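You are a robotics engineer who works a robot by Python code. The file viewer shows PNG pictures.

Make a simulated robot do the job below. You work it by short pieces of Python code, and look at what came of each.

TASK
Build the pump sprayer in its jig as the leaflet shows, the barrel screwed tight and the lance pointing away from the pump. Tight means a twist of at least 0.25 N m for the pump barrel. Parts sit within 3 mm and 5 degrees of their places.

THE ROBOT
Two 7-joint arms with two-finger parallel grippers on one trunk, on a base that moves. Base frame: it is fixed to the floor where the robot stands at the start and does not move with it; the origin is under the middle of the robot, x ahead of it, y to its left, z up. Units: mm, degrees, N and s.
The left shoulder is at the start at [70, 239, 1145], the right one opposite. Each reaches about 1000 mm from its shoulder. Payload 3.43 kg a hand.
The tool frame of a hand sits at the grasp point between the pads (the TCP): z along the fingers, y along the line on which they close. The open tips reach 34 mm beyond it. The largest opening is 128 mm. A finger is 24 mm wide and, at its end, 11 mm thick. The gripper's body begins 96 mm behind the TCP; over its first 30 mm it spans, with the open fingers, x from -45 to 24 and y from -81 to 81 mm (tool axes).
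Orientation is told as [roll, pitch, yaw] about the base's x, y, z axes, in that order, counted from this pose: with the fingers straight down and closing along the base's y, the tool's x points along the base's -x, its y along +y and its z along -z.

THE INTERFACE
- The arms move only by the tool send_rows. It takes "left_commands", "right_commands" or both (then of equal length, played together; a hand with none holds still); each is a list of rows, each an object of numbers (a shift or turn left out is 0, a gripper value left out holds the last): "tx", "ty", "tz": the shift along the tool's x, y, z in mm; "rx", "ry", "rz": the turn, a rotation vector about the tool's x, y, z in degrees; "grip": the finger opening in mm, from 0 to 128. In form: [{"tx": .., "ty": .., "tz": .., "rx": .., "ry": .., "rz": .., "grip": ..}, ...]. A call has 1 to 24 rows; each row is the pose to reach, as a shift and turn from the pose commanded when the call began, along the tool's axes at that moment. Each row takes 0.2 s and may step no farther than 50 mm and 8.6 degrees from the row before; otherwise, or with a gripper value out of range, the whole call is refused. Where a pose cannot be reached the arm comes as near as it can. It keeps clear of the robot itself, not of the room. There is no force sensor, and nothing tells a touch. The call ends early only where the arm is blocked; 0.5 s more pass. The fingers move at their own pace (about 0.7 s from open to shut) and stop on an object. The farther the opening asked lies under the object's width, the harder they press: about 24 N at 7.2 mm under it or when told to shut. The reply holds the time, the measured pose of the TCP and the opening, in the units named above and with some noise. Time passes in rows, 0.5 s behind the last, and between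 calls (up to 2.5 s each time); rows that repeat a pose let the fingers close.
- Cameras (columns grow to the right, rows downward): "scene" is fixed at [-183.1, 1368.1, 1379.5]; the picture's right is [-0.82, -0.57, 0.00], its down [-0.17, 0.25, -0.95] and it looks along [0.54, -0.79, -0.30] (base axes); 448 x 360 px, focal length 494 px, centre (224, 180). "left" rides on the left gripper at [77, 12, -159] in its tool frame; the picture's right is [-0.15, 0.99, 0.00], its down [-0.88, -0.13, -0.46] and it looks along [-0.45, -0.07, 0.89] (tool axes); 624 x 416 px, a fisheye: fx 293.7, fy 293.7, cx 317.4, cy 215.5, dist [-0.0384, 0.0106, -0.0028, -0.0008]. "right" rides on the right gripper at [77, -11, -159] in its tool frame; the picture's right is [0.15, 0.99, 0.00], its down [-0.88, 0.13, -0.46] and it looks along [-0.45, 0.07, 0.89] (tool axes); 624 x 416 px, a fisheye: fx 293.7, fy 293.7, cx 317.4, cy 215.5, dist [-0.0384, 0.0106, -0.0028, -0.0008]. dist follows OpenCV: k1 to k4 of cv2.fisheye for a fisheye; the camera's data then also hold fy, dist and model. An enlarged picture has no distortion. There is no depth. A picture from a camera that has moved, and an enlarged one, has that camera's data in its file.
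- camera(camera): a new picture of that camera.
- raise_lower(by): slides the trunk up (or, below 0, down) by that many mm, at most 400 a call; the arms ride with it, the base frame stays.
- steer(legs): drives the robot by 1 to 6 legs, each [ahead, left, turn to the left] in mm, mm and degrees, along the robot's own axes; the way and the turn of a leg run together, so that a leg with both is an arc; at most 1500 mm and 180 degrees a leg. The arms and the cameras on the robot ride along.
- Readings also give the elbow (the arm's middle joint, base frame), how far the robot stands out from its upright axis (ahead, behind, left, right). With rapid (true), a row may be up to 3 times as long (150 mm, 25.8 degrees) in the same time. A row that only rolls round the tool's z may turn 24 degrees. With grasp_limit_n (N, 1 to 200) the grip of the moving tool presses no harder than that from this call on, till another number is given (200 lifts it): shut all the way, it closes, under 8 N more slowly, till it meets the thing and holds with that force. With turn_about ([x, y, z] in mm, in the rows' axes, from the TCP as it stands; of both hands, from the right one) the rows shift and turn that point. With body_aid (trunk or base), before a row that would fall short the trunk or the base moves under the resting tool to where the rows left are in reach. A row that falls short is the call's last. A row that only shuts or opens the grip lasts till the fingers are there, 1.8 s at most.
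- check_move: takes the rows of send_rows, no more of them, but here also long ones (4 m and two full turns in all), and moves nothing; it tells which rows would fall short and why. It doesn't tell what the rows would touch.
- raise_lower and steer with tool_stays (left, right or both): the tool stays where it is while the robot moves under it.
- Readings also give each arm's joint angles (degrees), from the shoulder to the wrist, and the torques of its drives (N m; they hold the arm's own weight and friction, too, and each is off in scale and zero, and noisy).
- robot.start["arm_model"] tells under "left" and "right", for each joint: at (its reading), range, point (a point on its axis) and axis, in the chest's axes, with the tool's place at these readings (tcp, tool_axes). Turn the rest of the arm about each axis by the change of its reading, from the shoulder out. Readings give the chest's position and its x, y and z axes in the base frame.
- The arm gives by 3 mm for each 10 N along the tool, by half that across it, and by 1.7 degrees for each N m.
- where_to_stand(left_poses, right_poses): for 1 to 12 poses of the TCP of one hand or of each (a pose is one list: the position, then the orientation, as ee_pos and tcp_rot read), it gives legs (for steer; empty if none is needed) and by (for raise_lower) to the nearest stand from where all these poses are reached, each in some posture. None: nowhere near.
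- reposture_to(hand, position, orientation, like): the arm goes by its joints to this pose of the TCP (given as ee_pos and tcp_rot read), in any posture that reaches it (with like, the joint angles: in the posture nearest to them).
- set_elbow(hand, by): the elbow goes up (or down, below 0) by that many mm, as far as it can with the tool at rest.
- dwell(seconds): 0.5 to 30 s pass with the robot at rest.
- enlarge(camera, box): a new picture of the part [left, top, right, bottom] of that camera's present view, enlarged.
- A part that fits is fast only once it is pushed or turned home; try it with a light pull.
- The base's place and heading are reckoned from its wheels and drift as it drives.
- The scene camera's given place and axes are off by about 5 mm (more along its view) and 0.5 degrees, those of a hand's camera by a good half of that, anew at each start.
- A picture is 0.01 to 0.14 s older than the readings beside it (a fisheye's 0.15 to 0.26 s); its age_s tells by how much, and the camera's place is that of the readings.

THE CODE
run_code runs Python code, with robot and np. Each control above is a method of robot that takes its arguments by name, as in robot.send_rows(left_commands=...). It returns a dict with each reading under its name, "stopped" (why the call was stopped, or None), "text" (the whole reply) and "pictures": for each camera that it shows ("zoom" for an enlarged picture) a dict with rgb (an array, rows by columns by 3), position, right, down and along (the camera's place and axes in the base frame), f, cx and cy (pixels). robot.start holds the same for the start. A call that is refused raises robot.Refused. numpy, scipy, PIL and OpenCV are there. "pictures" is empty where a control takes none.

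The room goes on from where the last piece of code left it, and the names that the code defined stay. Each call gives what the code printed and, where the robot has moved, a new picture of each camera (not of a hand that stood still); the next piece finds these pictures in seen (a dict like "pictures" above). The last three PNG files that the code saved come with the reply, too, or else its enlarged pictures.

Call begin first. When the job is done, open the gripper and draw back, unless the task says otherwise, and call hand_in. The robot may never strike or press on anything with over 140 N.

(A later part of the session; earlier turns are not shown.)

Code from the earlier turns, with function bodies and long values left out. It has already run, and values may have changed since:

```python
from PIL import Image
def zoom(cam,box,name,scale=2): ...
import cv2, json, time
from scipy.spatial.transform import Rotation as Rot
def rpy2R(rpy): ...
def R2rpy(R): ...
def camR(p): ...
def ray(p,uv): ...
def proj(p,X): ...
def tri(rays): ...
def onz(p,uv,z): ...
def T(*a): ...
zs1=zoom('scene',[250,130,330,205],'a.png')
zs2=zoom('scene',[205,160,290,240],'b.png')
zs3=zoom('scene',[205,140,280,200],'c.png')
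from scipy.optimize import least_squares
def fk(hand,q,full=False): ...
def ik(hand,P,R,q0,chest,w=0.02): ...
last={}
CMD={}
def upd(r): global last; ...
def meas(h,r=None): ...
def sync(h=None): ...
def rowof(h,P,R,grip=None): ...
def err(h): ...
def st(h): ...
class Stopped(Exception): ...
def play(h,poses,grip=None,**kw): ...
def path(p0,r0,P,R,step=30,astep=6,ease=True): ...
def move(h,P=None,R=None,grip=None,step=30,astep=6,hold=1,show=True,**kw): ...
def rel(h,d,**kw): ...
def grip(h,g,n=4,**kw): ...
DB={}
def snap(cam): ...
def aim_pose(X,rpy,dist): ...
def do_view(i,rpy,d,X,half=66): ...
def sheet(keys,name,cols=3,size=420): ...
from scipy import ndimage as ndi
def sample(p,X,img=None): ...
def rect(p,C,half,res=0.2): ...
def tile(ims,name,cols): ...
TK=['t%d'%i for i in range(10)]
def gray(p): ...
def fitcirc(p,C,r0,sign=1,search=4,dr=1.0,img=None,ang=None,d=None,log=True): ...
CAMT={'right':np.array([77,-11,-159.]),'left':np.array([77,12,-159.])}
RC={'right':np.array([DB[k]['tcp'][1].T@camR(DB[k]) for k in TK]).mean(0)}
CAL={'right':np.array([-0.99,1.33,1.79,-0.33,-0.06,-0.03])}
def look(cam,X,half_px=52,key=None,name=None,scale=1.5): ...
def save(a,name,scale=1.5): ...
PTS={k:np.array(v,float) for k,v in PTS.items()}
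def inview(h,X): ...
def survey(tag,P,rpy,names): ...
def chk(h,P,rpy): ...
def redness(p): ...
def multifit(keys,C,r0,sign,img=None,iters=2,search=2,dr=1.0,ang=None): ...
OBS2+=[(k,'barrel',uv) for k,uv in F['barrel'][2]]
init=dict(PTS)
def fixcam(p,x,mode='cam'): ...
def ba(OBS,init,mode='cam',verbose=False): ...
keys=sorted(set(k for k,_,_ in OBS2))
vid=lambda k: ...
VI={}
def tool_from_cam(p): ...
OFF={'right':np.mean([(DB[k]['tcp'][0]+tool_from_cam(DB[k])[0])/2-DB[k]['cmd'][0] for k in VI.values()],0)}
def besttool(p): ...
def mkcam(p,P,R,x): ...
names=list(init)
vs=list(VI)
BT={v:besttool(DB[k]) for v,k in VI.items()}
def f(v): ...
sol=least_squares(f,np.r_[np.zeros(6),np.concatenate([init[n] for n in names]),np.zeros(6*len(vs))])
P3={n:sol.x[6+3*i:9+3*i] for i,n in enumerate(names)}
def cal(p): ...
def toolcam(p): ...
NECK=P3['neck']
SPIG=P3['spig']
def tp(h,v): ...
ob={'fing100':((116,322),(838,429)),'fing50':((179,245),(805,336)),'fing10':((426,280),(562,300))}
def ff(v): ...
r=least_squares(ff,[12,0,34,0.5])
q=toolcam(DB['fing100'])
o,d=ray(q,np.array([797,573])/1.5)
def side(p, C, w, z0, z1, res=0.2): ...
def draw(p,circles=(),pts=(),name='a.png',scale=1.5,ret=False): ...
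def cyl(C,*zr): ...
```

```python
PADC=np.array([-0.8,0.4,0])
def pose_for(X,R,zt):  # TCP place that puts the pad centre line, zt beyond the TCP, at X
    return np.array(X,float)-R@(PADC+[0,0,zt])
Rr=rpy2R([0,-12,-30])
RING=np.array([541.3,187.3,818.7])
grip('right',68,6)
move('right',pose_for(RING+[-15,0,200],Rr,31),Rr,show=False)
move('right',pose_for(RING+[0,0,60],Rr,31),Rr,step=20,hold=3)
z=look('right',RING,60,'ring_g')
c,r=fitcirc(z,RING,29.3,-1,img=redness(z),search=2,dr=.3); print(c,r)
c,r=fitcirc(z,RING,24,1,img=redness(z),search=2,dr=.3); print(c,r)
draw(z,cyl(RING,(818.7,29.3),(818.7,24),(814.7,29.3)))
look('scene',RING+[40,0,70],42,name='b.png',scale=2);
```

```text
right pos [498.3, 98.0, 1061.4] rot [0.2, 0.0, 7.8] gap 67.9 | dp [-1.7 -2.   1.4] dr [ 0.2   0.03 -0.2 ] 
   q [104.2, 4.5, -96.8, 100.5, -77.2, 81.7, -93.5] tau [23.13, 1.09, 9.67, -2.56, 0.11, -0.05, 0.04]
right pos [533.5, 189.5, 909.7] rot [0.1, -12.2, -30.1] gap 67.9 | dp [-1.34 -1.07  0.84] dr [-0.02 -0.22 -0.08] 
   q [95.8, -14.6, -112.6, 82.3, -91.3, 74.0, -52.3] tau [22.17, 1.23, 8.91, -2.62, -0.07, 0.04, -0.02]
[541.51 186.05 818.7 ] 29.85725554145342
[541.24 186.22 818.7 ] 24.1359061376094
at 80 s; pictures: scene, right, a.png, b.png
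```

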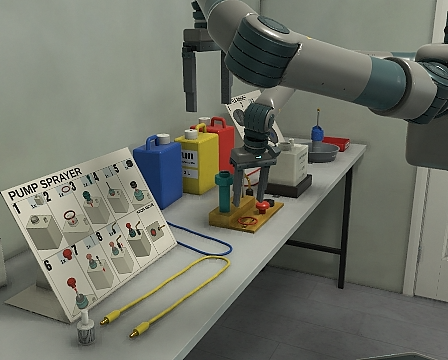

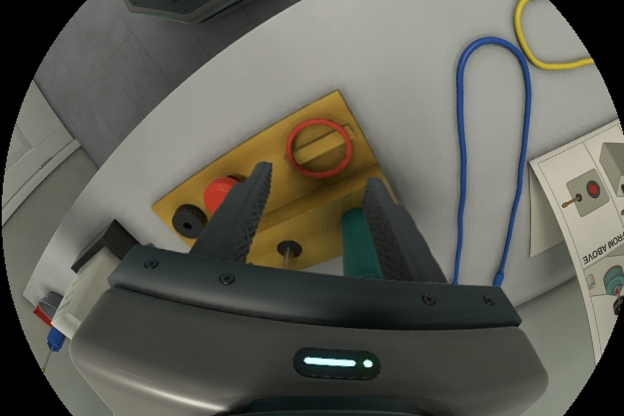

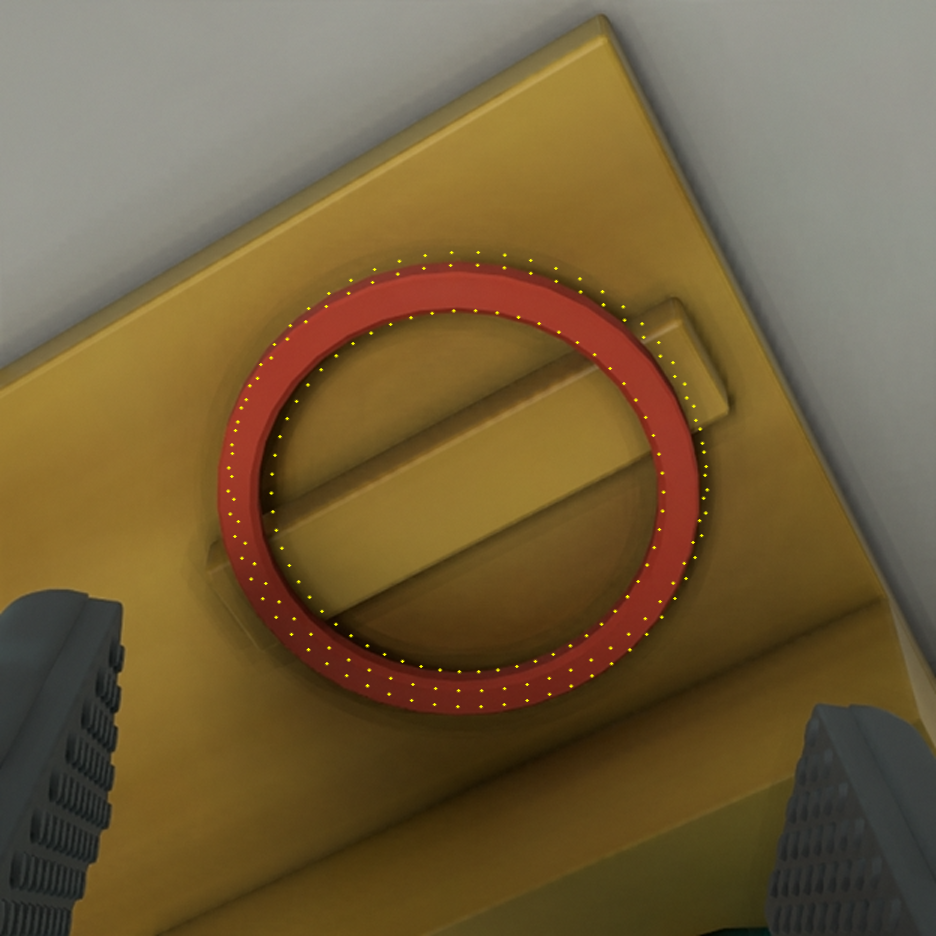

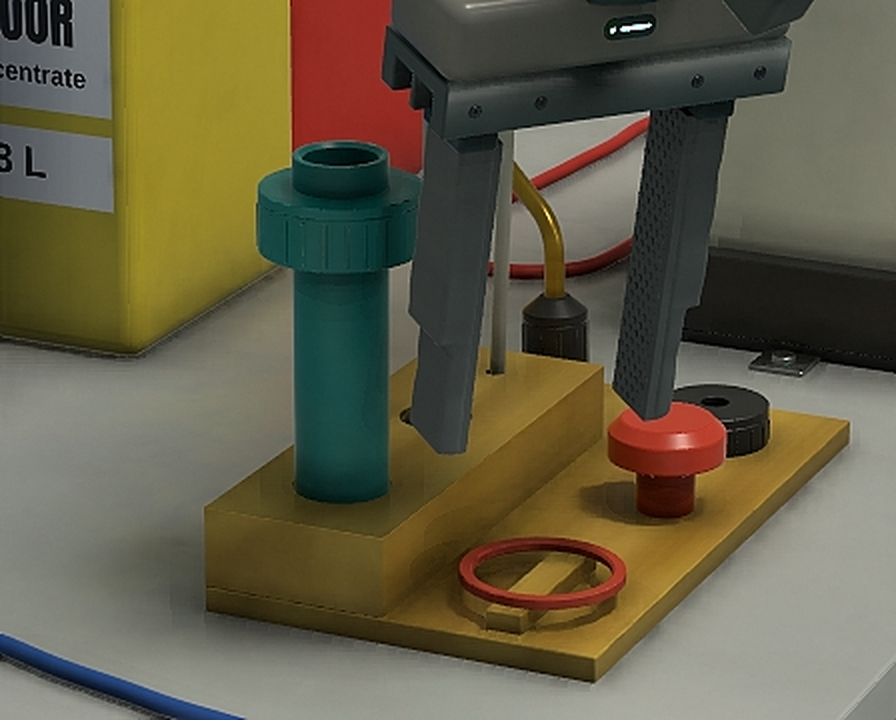

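```python
RING=np.array([541.5,186.1,818.7])
TY=np.radians(8.05); Rt=np.array([[np.cos(TY),np.sin(TY),0],[-np.sin(TY),np.cos(TY),0],[0,0,1]])
for n,uv,zz in (('bar',(681,318),814.7),('bar',(730,411),814.7),('bar',(209,572),814.7),('block',(880,600),808.5),('block',(170,930),808.5),('blocktop',(790,775),838.5)):
    print(n,Rt@(onz(z,np.array(uv)/1.5,zz)-RING))
Pg=pose_for(RING+[0,0,-2],Rr,31)
for sy in (1,-1):
    for y in (33,44):
        for x in (12,-12): print(sy,y,x,Rt@(Pg+Rr@(PADC+[x,sy*y,34.5])-RING))
grip('right',66,3)
move('right',Pg+[0,0,12],step=12,hold=2)
z=look('right',RING,70,'ring_h')
c,r=fitcirc(z,RING,24,1,img=redness(z),search=2,dr=.3); print(c,r)
draw(z,cyl(RING,(818.7,29.5),(818.7,24.2)))
look('scene',RING+[10,0,20],30,name='b.png',scale=2);
```

```text
bar [-6.48 33.66 -4.  ]
bar [ 6.75 33.75 -4.  ]
bar [ -6.01 -33.54  -4.  ]
block [ 42.86  38.95 -10.2 ]
block [ 43.12 -74.89 -10.2 ]
blocktop [42.65 23.03 19.8 ]
1 33 12 [11.67 32.77 -7.92]
1 33 -12 [30.16 18.3  -2.93]
1 44 12 [18.45 41.43 -7.92]
1 44 -12 [36.94 26.97 -2.93]
-1 33 12 [-29.01 -19.2   -7.92]
-1 33 -12 [-10.52 -33.67  -2.93]
-1 44 12 [-35.79 -27.86  -7.92]
-1 44 -12 [-17.3  -42.33  -2.93]
right pos [533.2, 189.6, 909.5] rot [0.0, -12.1, -30.1] gap 66.0 | dp [-1.64 -0.97  0.64] dr [-0.05 -0.09 -0.1 ] 
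   q [95.8, -14.7, -112.6, 82.3, -91.2, 74.1, -52.4] tau [23.47, 1.09, 8.33, -2.19, -0.09, 0.12, 0.05]
right pos [534.8, 189.0, 860.4] rot [0.0, -12.1, -30.1] gap 66.0 | dp [-0.24 -0.37  1.54] dr [-0.05 -0.09 -0.1 ] 
   q [91.2, -15.6, -115.9, 79.8, -94.5, 71.4, -52.1] tau [22.25, -0.23, 8.16, -1.4, -0.14, 0.04, 0.08]
[540.57 186.69 818.7 ] 24.03805256375827
at 83 s; pictures: scene, right, a.png, b.png
```

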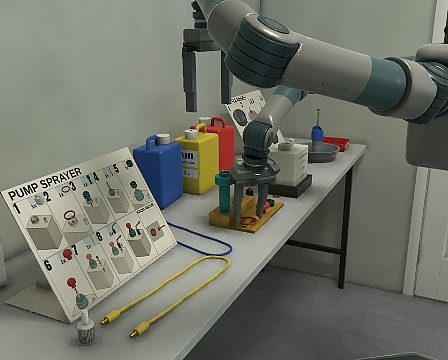

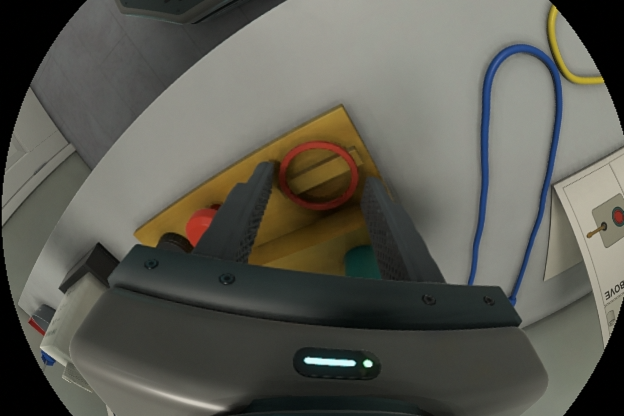

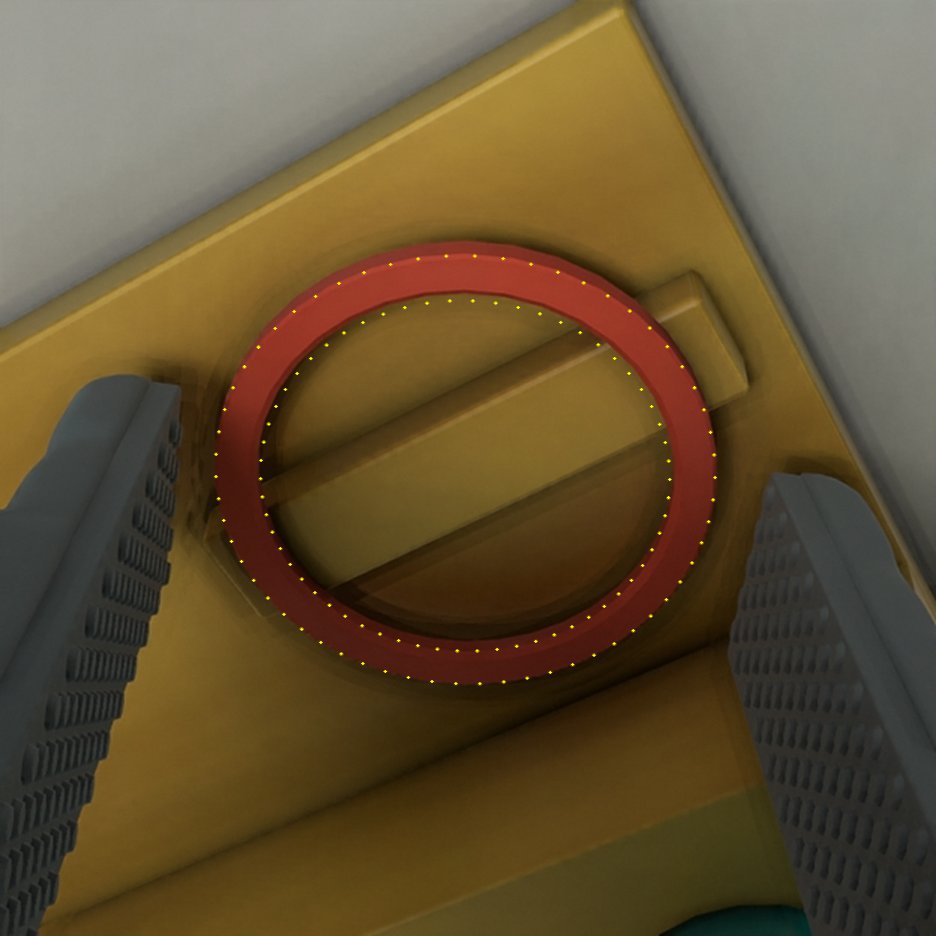

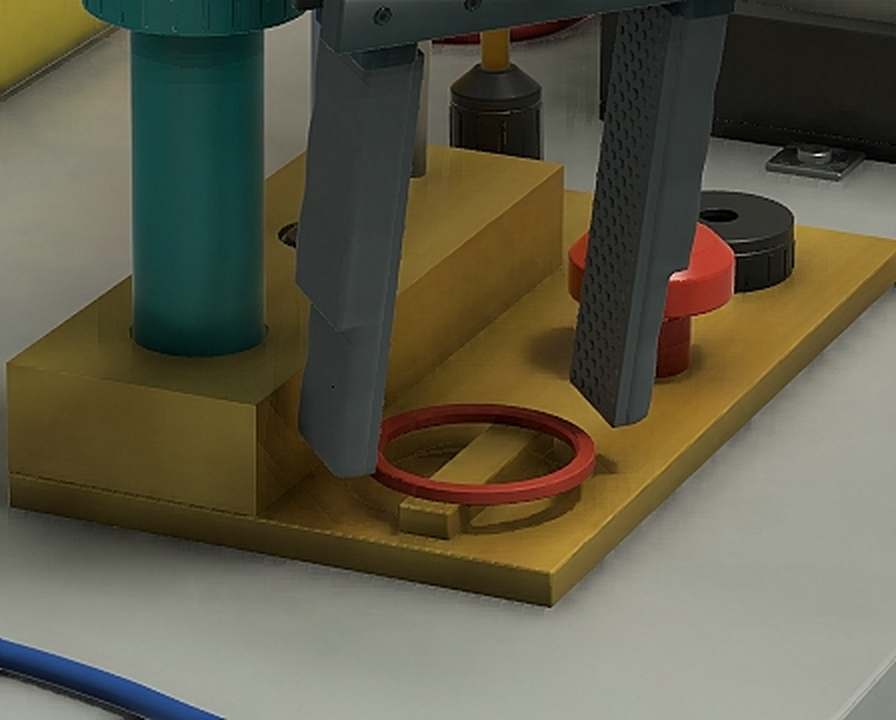

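```python
move('right',Pg,step=4,hold=2)
grip('right',0,8,grasp_limit_n=14)
z=look('right',RING,70,'ring_i')
draw(z,cyl(RING,(818.7,29.5),(818.7,24.2)))
look('scene',RING+[10,0,20],30,name='b.png',scale=2);
```

```text
right pos [535.5, 187.0, 847.5] rot [0.0, -12.1, -30.1] gap 66.0 | dp [ 0.46 -2.37  0.64] dr [-0.05 -0.09 -0.1 ] 
   q [90.1, -15.8, -116.7, 79.1, -95.3, 70.8, -52.0] tau [22.2, -1.25, 8.52, -1.66, 0.02, 0.14, -0.02]
right pos [534.4, 189.1, 847.0] rot [-0.1, -12.0, -30.1] gap 57.4 | dp [-0.64 -0.27  0.14] dr [-0.08  0.05 -0.12] 
   q [90.0, -16.0, -116.7, 78.7, -95.1, 70.9, -52.3] tau [22.92, -1.13, 8.3, -1.68, -0.05, 0.14, 0.06]
at 86 s; pictures: scene, right, a.png, b.png
```

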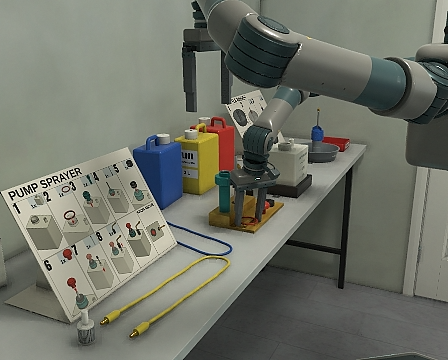

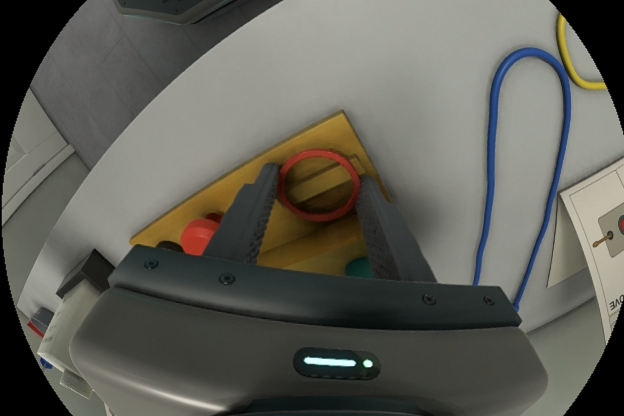

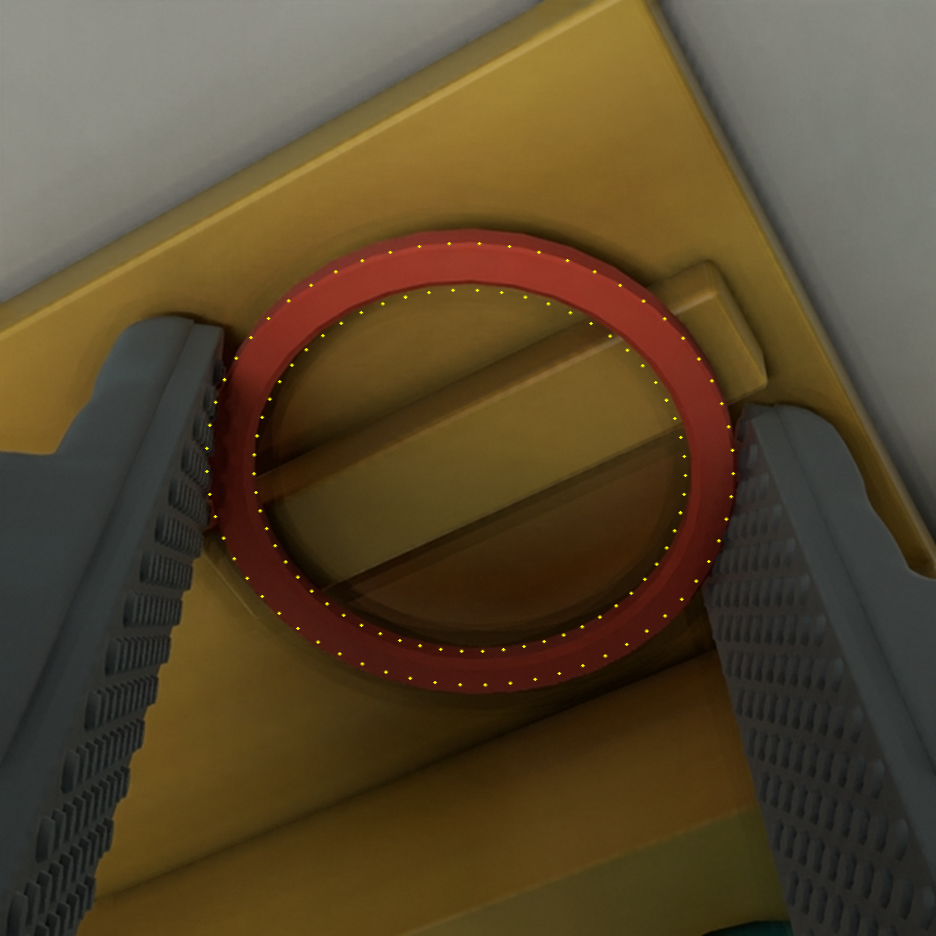

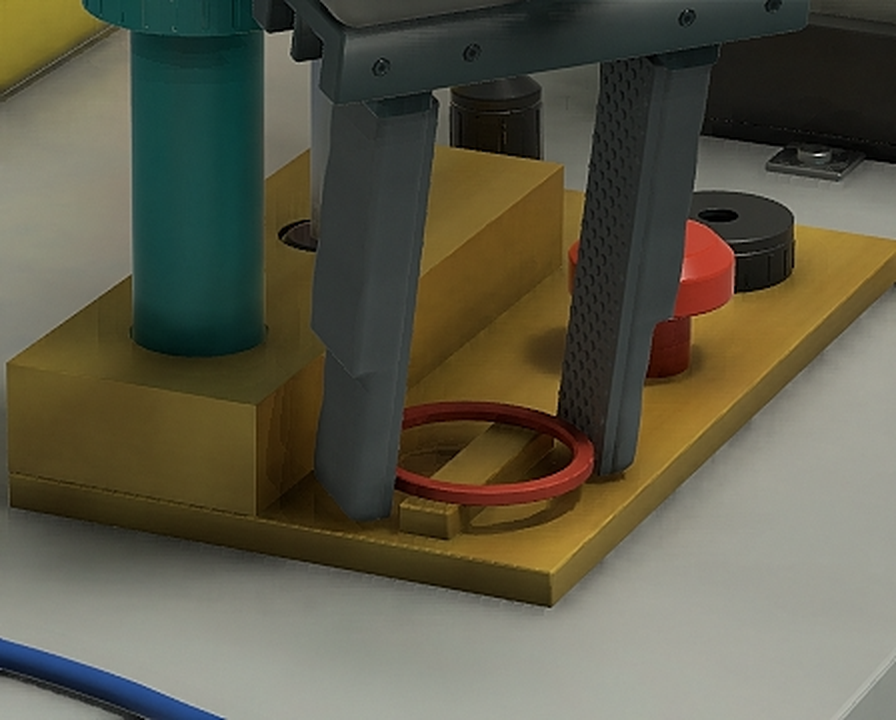

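```python
ringT=Rr.T@(RING-Pg)   # ring top centre in the tool frame
rel('right',[0,0,25],step=8,show=False)
move('right',[510,180,1070],show=False)
move('right',NECK+[0,0,60]-Rr@ringT,show=False)
move('right',NECK+[0,0,19]-Rr@ringT,step=15,hold=3)
z=look('right',NECK+[0,0,10],62,'ring_j')
Xr=z['tool'][0]+z['tool'][1]@ringT
print(Xr)
draw(z,cyl(Xr,(Xr[2],29.5),(Xr[2]-3,24.2))+cyl(NECK,(NECK[2],17.7),(NECK[2]+1.5,23.7)))
look('scene',NECK+[0,0,10],30,name='b.png',scale=2);
```

```text
right pos [605.0, -175.9, 1024.7] rot [-0.1, -12.2, -29.9] gap 56.5 | dp [-1.21 -1.65  1.95] dr [-0.18 -0.12  0.08] 
   q [107.7, 33.8, -111.4, 110.5, -92.1, 77.5, -74.5] tau [23.12, -2.03, 9.46, -1.87, -0.11, 0.08, 0.11]
[ 612.81 -177.47  994.64]
at 96 s; pictures: scene, right, a.png, b.png
```

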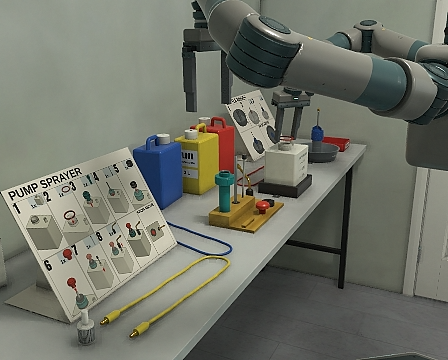

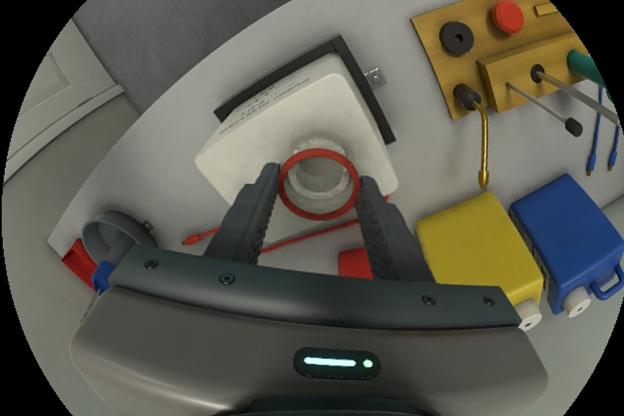

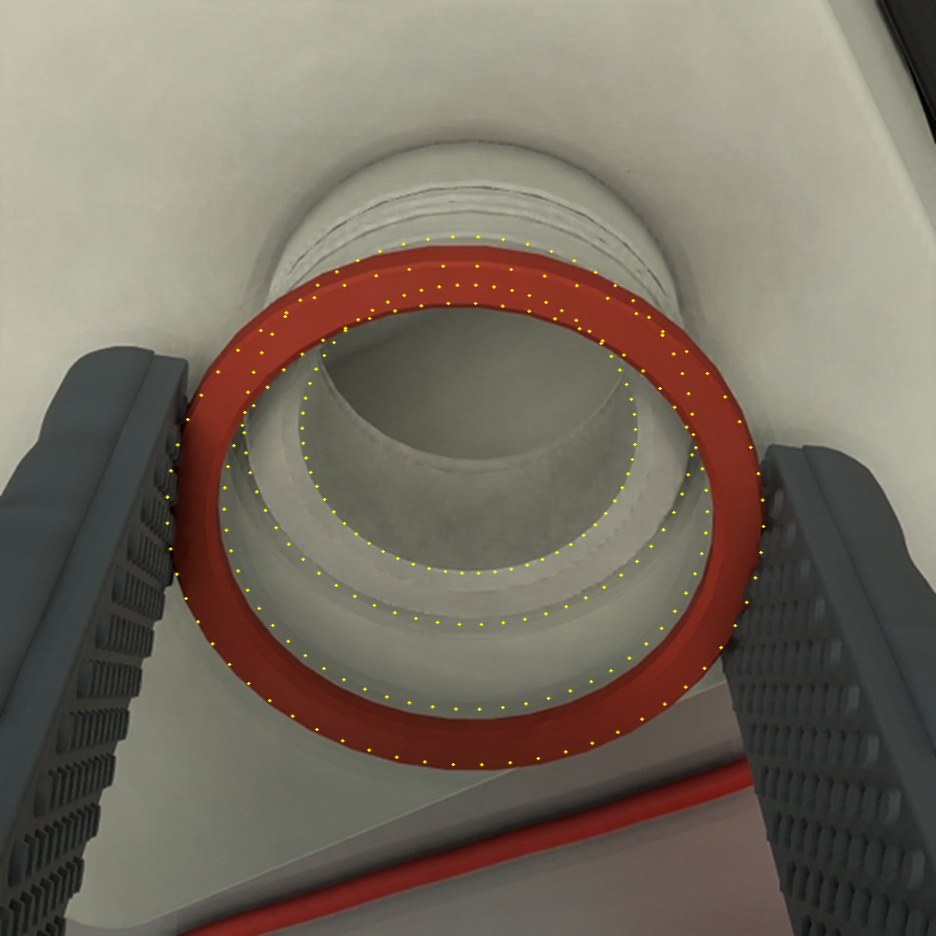

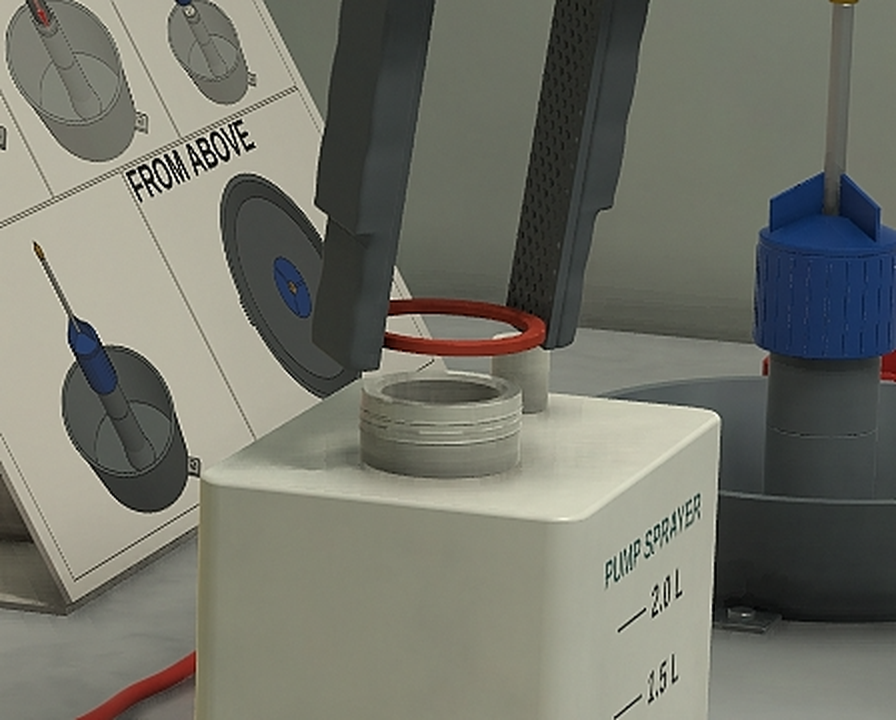

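```python
NT=NECK+[0,0,1.7]; ST=SPIG+[0,0,1.7]
so=[(zs1,(399,129),NT),(zs1,(463,89),ST),(zs2,(241,109),P3['barrel']),(zs2,(583,386),P3['knob']+[0,0,.7]),(zs2,(453,542),RING),(zs2,(633,368),P3['cap']+[0,0,.7]),(zs2,(508,641),P3['cornL']+[0,0,.7]),(zs2,(775,388),P3['cornR']+[0,0,.7]),(zs2,(341,381),P3['rodbase']),(zs2,(402,336),P3['tubehole']),(zs3,(367,189),P3['rod']),(zs3,(469,178),P3['tube'])]
def scam(p,x):
    U,_,Vt=np.linalg.svd(camR(p)); Rc=U@Vt
    q=dict(p); q['position']=np.array(p['position'])+Rc@x[:3]
    q['right'],q['down'],q['along']=(Rc@Rot.from_rotvec(np.radians(x[3:6])).as_matrix()).T
    return q
def fs(x):
    o=[]
    for p,uv,X in so:
        q=scam(p,x); o+=list((proj(q,X)[0]-np.array(uv)/2)*np.linalg.norm(X-q['position'])/q['f']/0.5)
    return np.r_[o,x[:3]/np.array([5,5,15]),x[3:]/0.5]
r=least_squares(fs,np.zeros(6)); SC=r.x; print(SC); print((r.fun[:-6]*0.5).reshape(-1,2).T)
def cal(p):
    h=p.get('cam')
    if h=='scene': return scam(p,SC)
    if h in CAL:
        P,R=besttool(p); q=mkcam(p,P,R,CAL[h]); q['tool']=(P,R); return q
    return p
zs=look('scene',NECK+[0,0,10],30,'s_ring')
draw(zs,cyl(Xr,(Xr[2],29.5),(Xr[2]-4,29.5))+cyl(NECK,(NT[2],23.7),(955,23.7)),name='a.png',scale=3)
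```

```text
[-3.4   1.54  2.4   0.12  0.16  0.3 ]
[[-0.45 -0.42 -0.03  0.29 -0.62  0.4  -1.07 -0.   -0.13  0.81  0.4   0.81]
 [-0.77 -0.36 -0.8  -0.17  1.14 -0.22 -1.31  0.81  1.21 -0.33 -0.02  0.83]]
at 96 s; pictures: a.png
```

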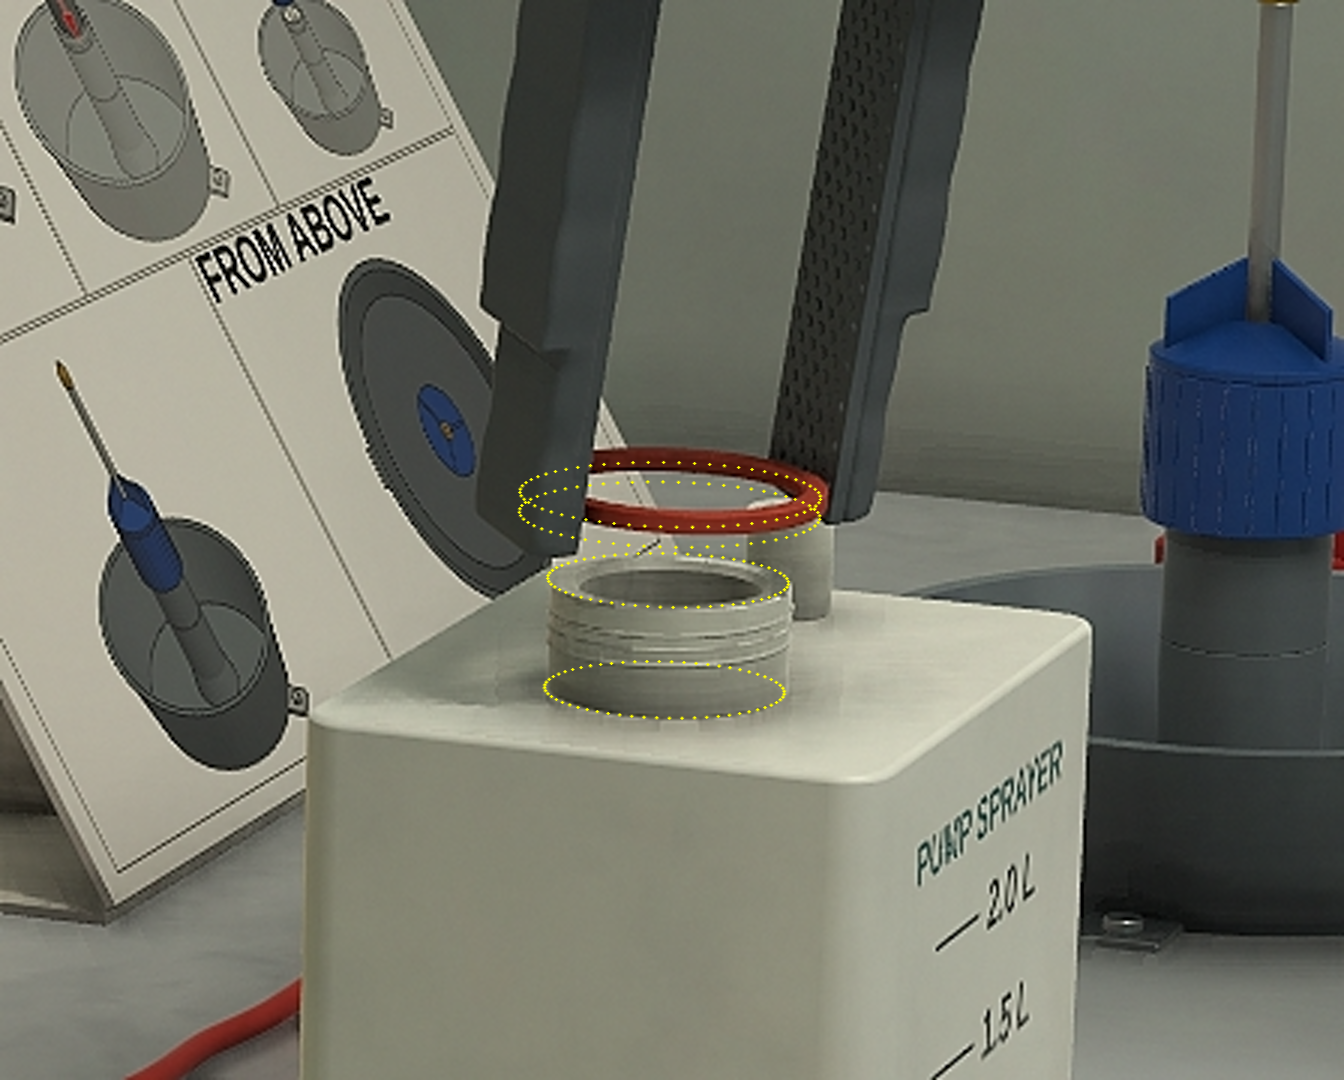

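```python
from scipy.spatial import ConvexHull
TH=np.radians(np.arange(0,360,3.)); CS=np.stack([np.cos(TH),np.sin(TH),0*TH],1)
def solid(prof,x):
    # prof: [(z,r)] about the origin x[:3], tilted by x[3:5] (deg about base x,y)
    pts=np.concatenate([CS*r+[0,0,zz] for zz,r in prof])
    return pts@Rot.from_rotvec(np.radians([x[3],x[4],0])).as_matrix().T+x[:3]
def hull(p,prof,x):
    uv=proj(p,solid(prof,x)); return ConvexHull(uv),uv
def hdist(p,prof,x,pts):
    h,_=hull(p,prof,x); return (pts@h.equations[:,:2].T+h.equations[:,2]).max(1)
def edges(p,prof,x,img,sign,rng,thr,keep=None):
    h,uv=hull(p,prof,x); V=uv[h.vertices]; V=np.vstack([V,V[:1]])
    L=np.r_[0,np.cumsum(np.linalg.norm(np.diff(V,axis=0),axis=1))]; t=np.arange(0,L[-1],3.)
    P=np.stack([np.interp(t,L,V[:,0]),np.interp(t,L,V[:,1])],1)
    N=h.equations[(P@h.equations[:,:2].T+h.equations[:,2]).argmax(1),:2]
    o=np.arange(-rng,rng+.01,0.25); Q=P[:,None]+N[:,None]*o[None,:,None]
    G=ndi.map_coordinates(ndi.gaussian_filter(img,0.9),[Q[...,1]-.5,Q[...,0]-.5],order=3,mode='nearest')
    D=np.gradient(G,axis=1)*4; D=np.abs(D) if sign==0 else D*sign
    j=D.argmax(1); ok=(D.max(1)>thr)&(j>1)&(j<len(o)-2)
    E=Q[np.arange(len(P)),j]
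    if keep is not None: ok&=keep(E,N)
    return E[ok]
def fitpose(items,x0,free=(0,1,2,3,4),sig=(3,3,3,3,3),rngs=(3,1.5,0.9),show=None):
    # items: (picture, profile, feature image, sign, threshold, keep)
    x=np.array(x0,float); free=list(free); x0=x.copy()
    for rg in rngs:
        E=[];mm=[]
        for p,prof,img,sign,thr,keep in items:
            m=np.linalg.norm(x[:3]-p['position'])/p['f']; mm.append(m)
            E.append(edges(p,prof,x,img,sign,max(2,rg/m),thr,keep))
        def f(v):
            y=x.copy(); y[free]=v
            return np.concatenate([hdist(it[0],it[1],y,e)*m/0.25 for it,e,m in zip(items,E,mm) if len(e)]+[(v-x0[free])/np.array(sig)[free]])
        r=least_squares(f,x[free],loss='cauchy',diff_step=None,x_scale=1.0); x[free]=r.x
    print('fit',x,[(len(e),round(float(np.median(hdist(it[0],it[1],x,e))*m),2)) if len(e) else 0 for it,e,m in zip(items,E,mm)])
    if show:
        pics=[]
        for it in items:
            if not any(it[0] is q for q in pics): pics.append(it[0])
        for p,nm in zip(pics,show):
            sc_=2.5 if p['cam']=='scene' else 1.5
            im=cv2.resize(p['rgb'],None,fx=sc_,fy=sc_,interpolation=cv2.INTER_CUBIC)
            for it,e in zip(items,E):
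                if it[0] is not p: continue
                h,uv=hull(p,it[1],x); cv2.polylines(im,[np.round((uv[h.vertices]*sc_-.5)*16).astype(np.int32)],True,(255,255,0),1,cv2.LINE_AA,4)
                for u in e: cv2.circle(im,tuple(int(c) for c in np.round((u*sc_-.5)*16)),20,(0,255,255),-1,cv2.LINE_AA,4)
            Image.fromarray(im).save(nm)
    return x
RP=[(0,29.5),(-4,29.5)]
xr=fitpose([(z,RP,redness(z),-1,8,None),(zs,RP,redness(zs),-1,8,None)],np.r_[Xr+[-1.3,.8,2.2],0,0],show=['a.png','b.png'])
c,r=fitcirc(z,NECK,17.7,1,search=1.5,dr=.2,ang=np.arange(-130,70,3.)); print('neck in wrist',c,r)
```

```text
fit [ 611.95 -177.17  996.59    1.31   -0.16] [(375, -0.04), (27, -0.29)]
neck in wrist [ 612.13 -177.39  975.6 ] 17.95107535900702
at 96 s; pictures: a.png, b.png
```

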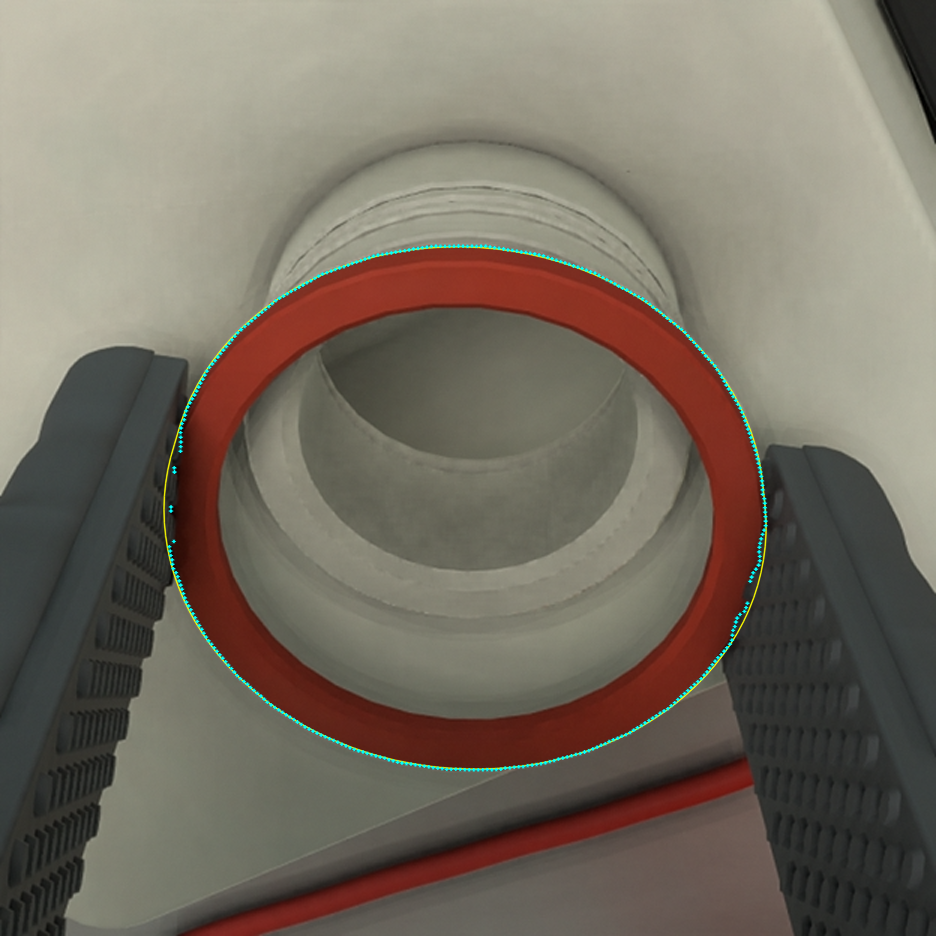

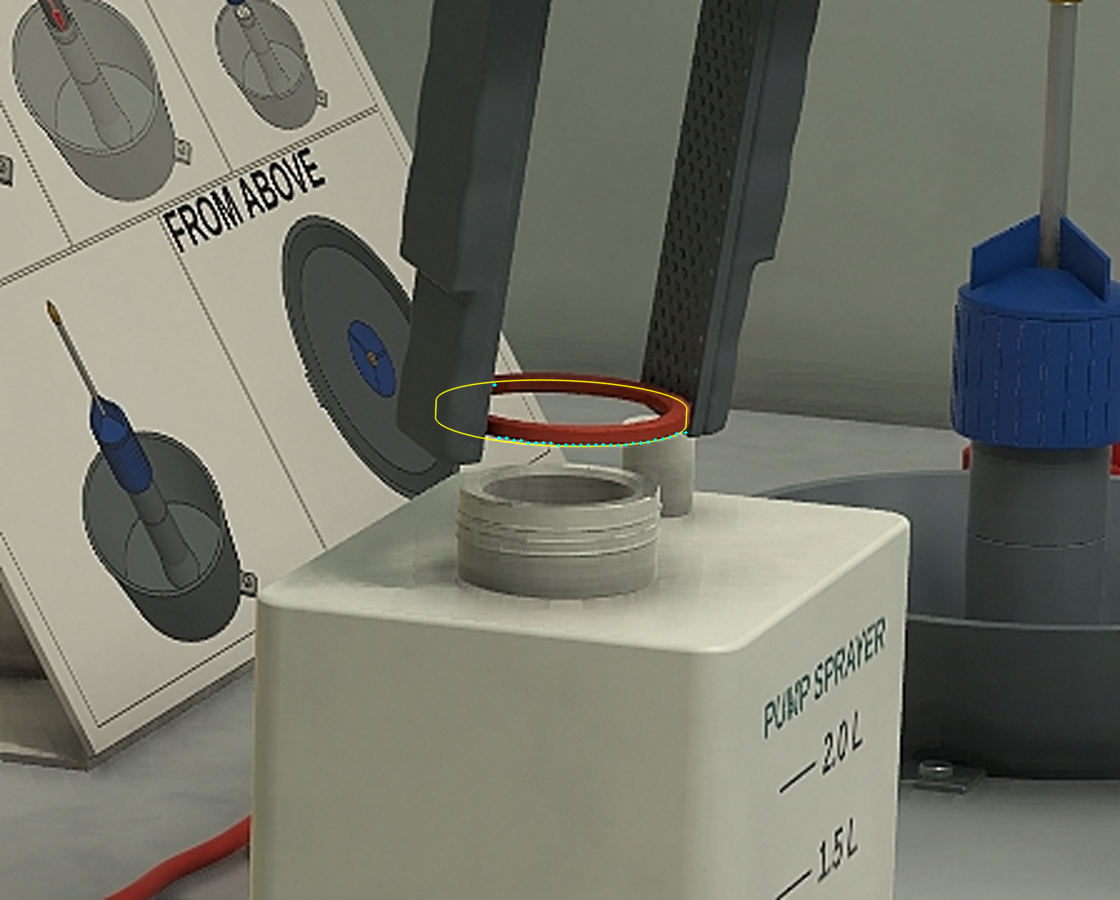

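```python
rel('right',[0.3,-0.2,-14],step=5,hold=2)
z=look('right',NECK,62,'ring_k',name='a.png')
zs=look('scene',NECK+[0,0,0],30,'s_ring2',name='b.png',scale=2.5)
xr=fitpose([(z,RP,redness(z),-1,8,None),(zs,RP,redness(zs),-1,8,None)],xr+[0.3,-.2,-14,0,0])
c,r=fitcirc(z,NECK,17.7,1,search=1.5,dr=.2,ang=np.arange(-130,70,3.)); print('neck in wrist',c,r)
```

```text
right pos [604.4, -176.3, 1008.9] rot [-0.1, -12.2, -29.9] gap 56.5 | dp [-2.11 -1.85  0.15] dr [-0.18 -0.12  0.08] 
   q [106.4, 33.8, -111.9, 110.6, -93.6, 76.7, -73.9] tau [22.37, -2.08, 8.78, -1.65, -0.21, -0.06, 0.07]
fit [ 611.9  -177.6   982.66    1.28   -0.16] [(379, -0.05), (28, -0.22)]
neck in wrist [ 611.25 -177.1   975.6 ] 17.925492128159487
at 97 s; pictures: scene, right, a.png, b.png
```

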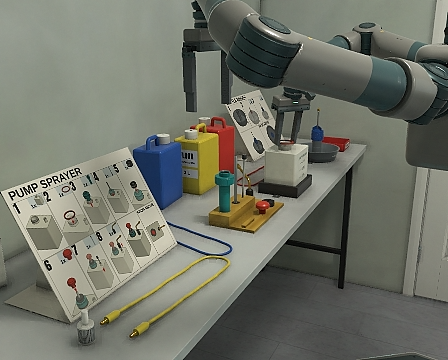

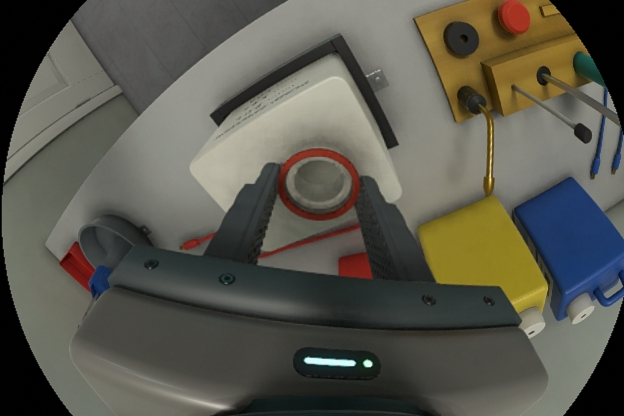

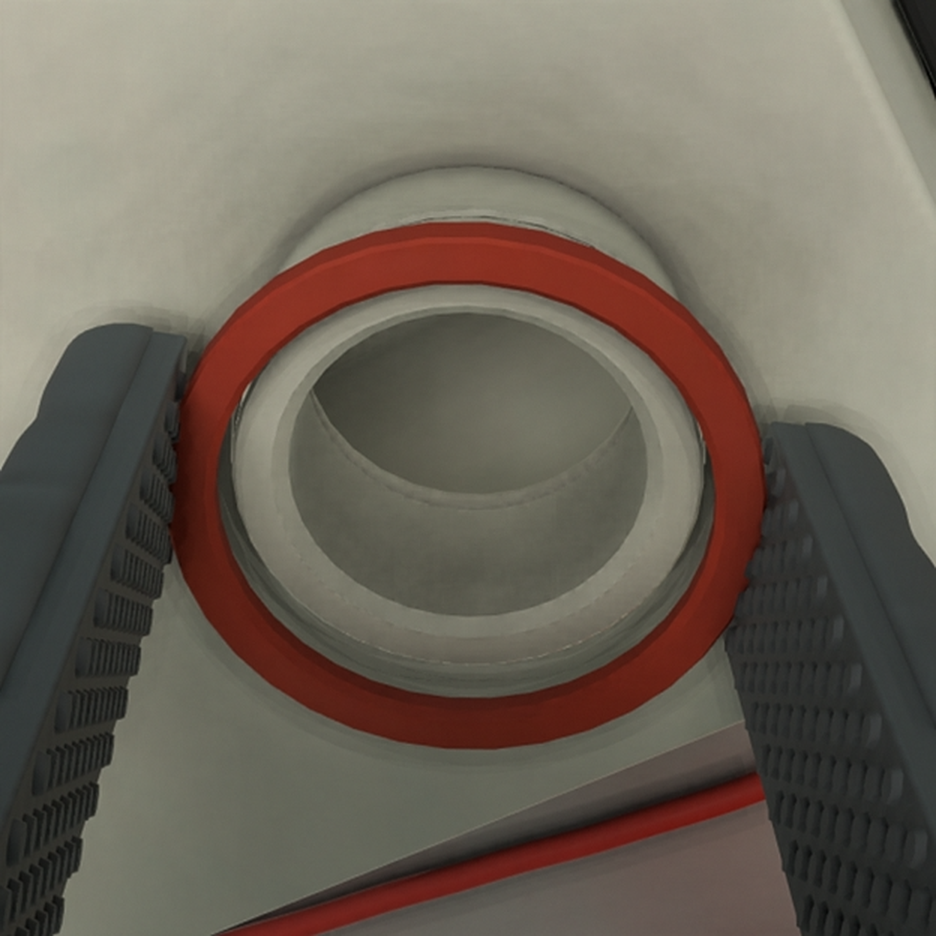

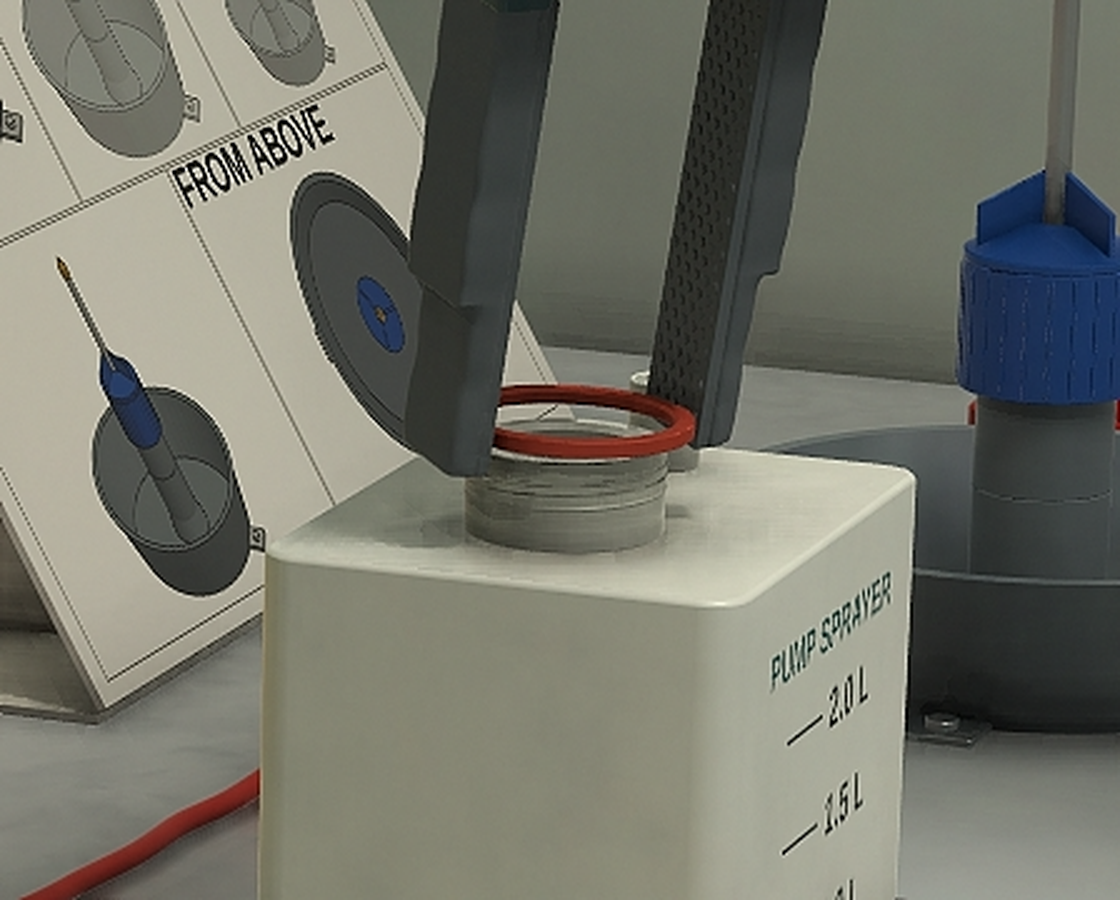

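```python
rel('right',[0.3,0.1,-8],step=1.5,hold=2)
z=look('right',NECK,62,'ring_l',name='a.png')
zs=look('scene',NECK+[0,0,0],30,'s_ring3',name='b.png',scale=2.5)
xr=fitpose([(z,RP,redness(z),-1,8,None),(zs,RP,redness(zs),-1,8,None)],xr+[0.3,0,-8,0,0])
```

```text
right pos [604.3, -174.2, 1002.0] rot [-0.1, -12.2, -29.9] gap 56.5 | dp [-2.51  0.15  1.25] dr [-0.18 -0.12  0.08] 
   q [105.7, 33.7, -112.1, 110.5, -94.4, 76.3, -73.6] tau [22.48, -1.69, 9.18, -1.53, -0.12, 0.04, 0.04]
fit [ 612.33 -177.07  974.37    1.16   -0.27] [(380, -0.02), (25, -0.29)]
at 99 s; pictures: scene, right, a.png, b.png
```

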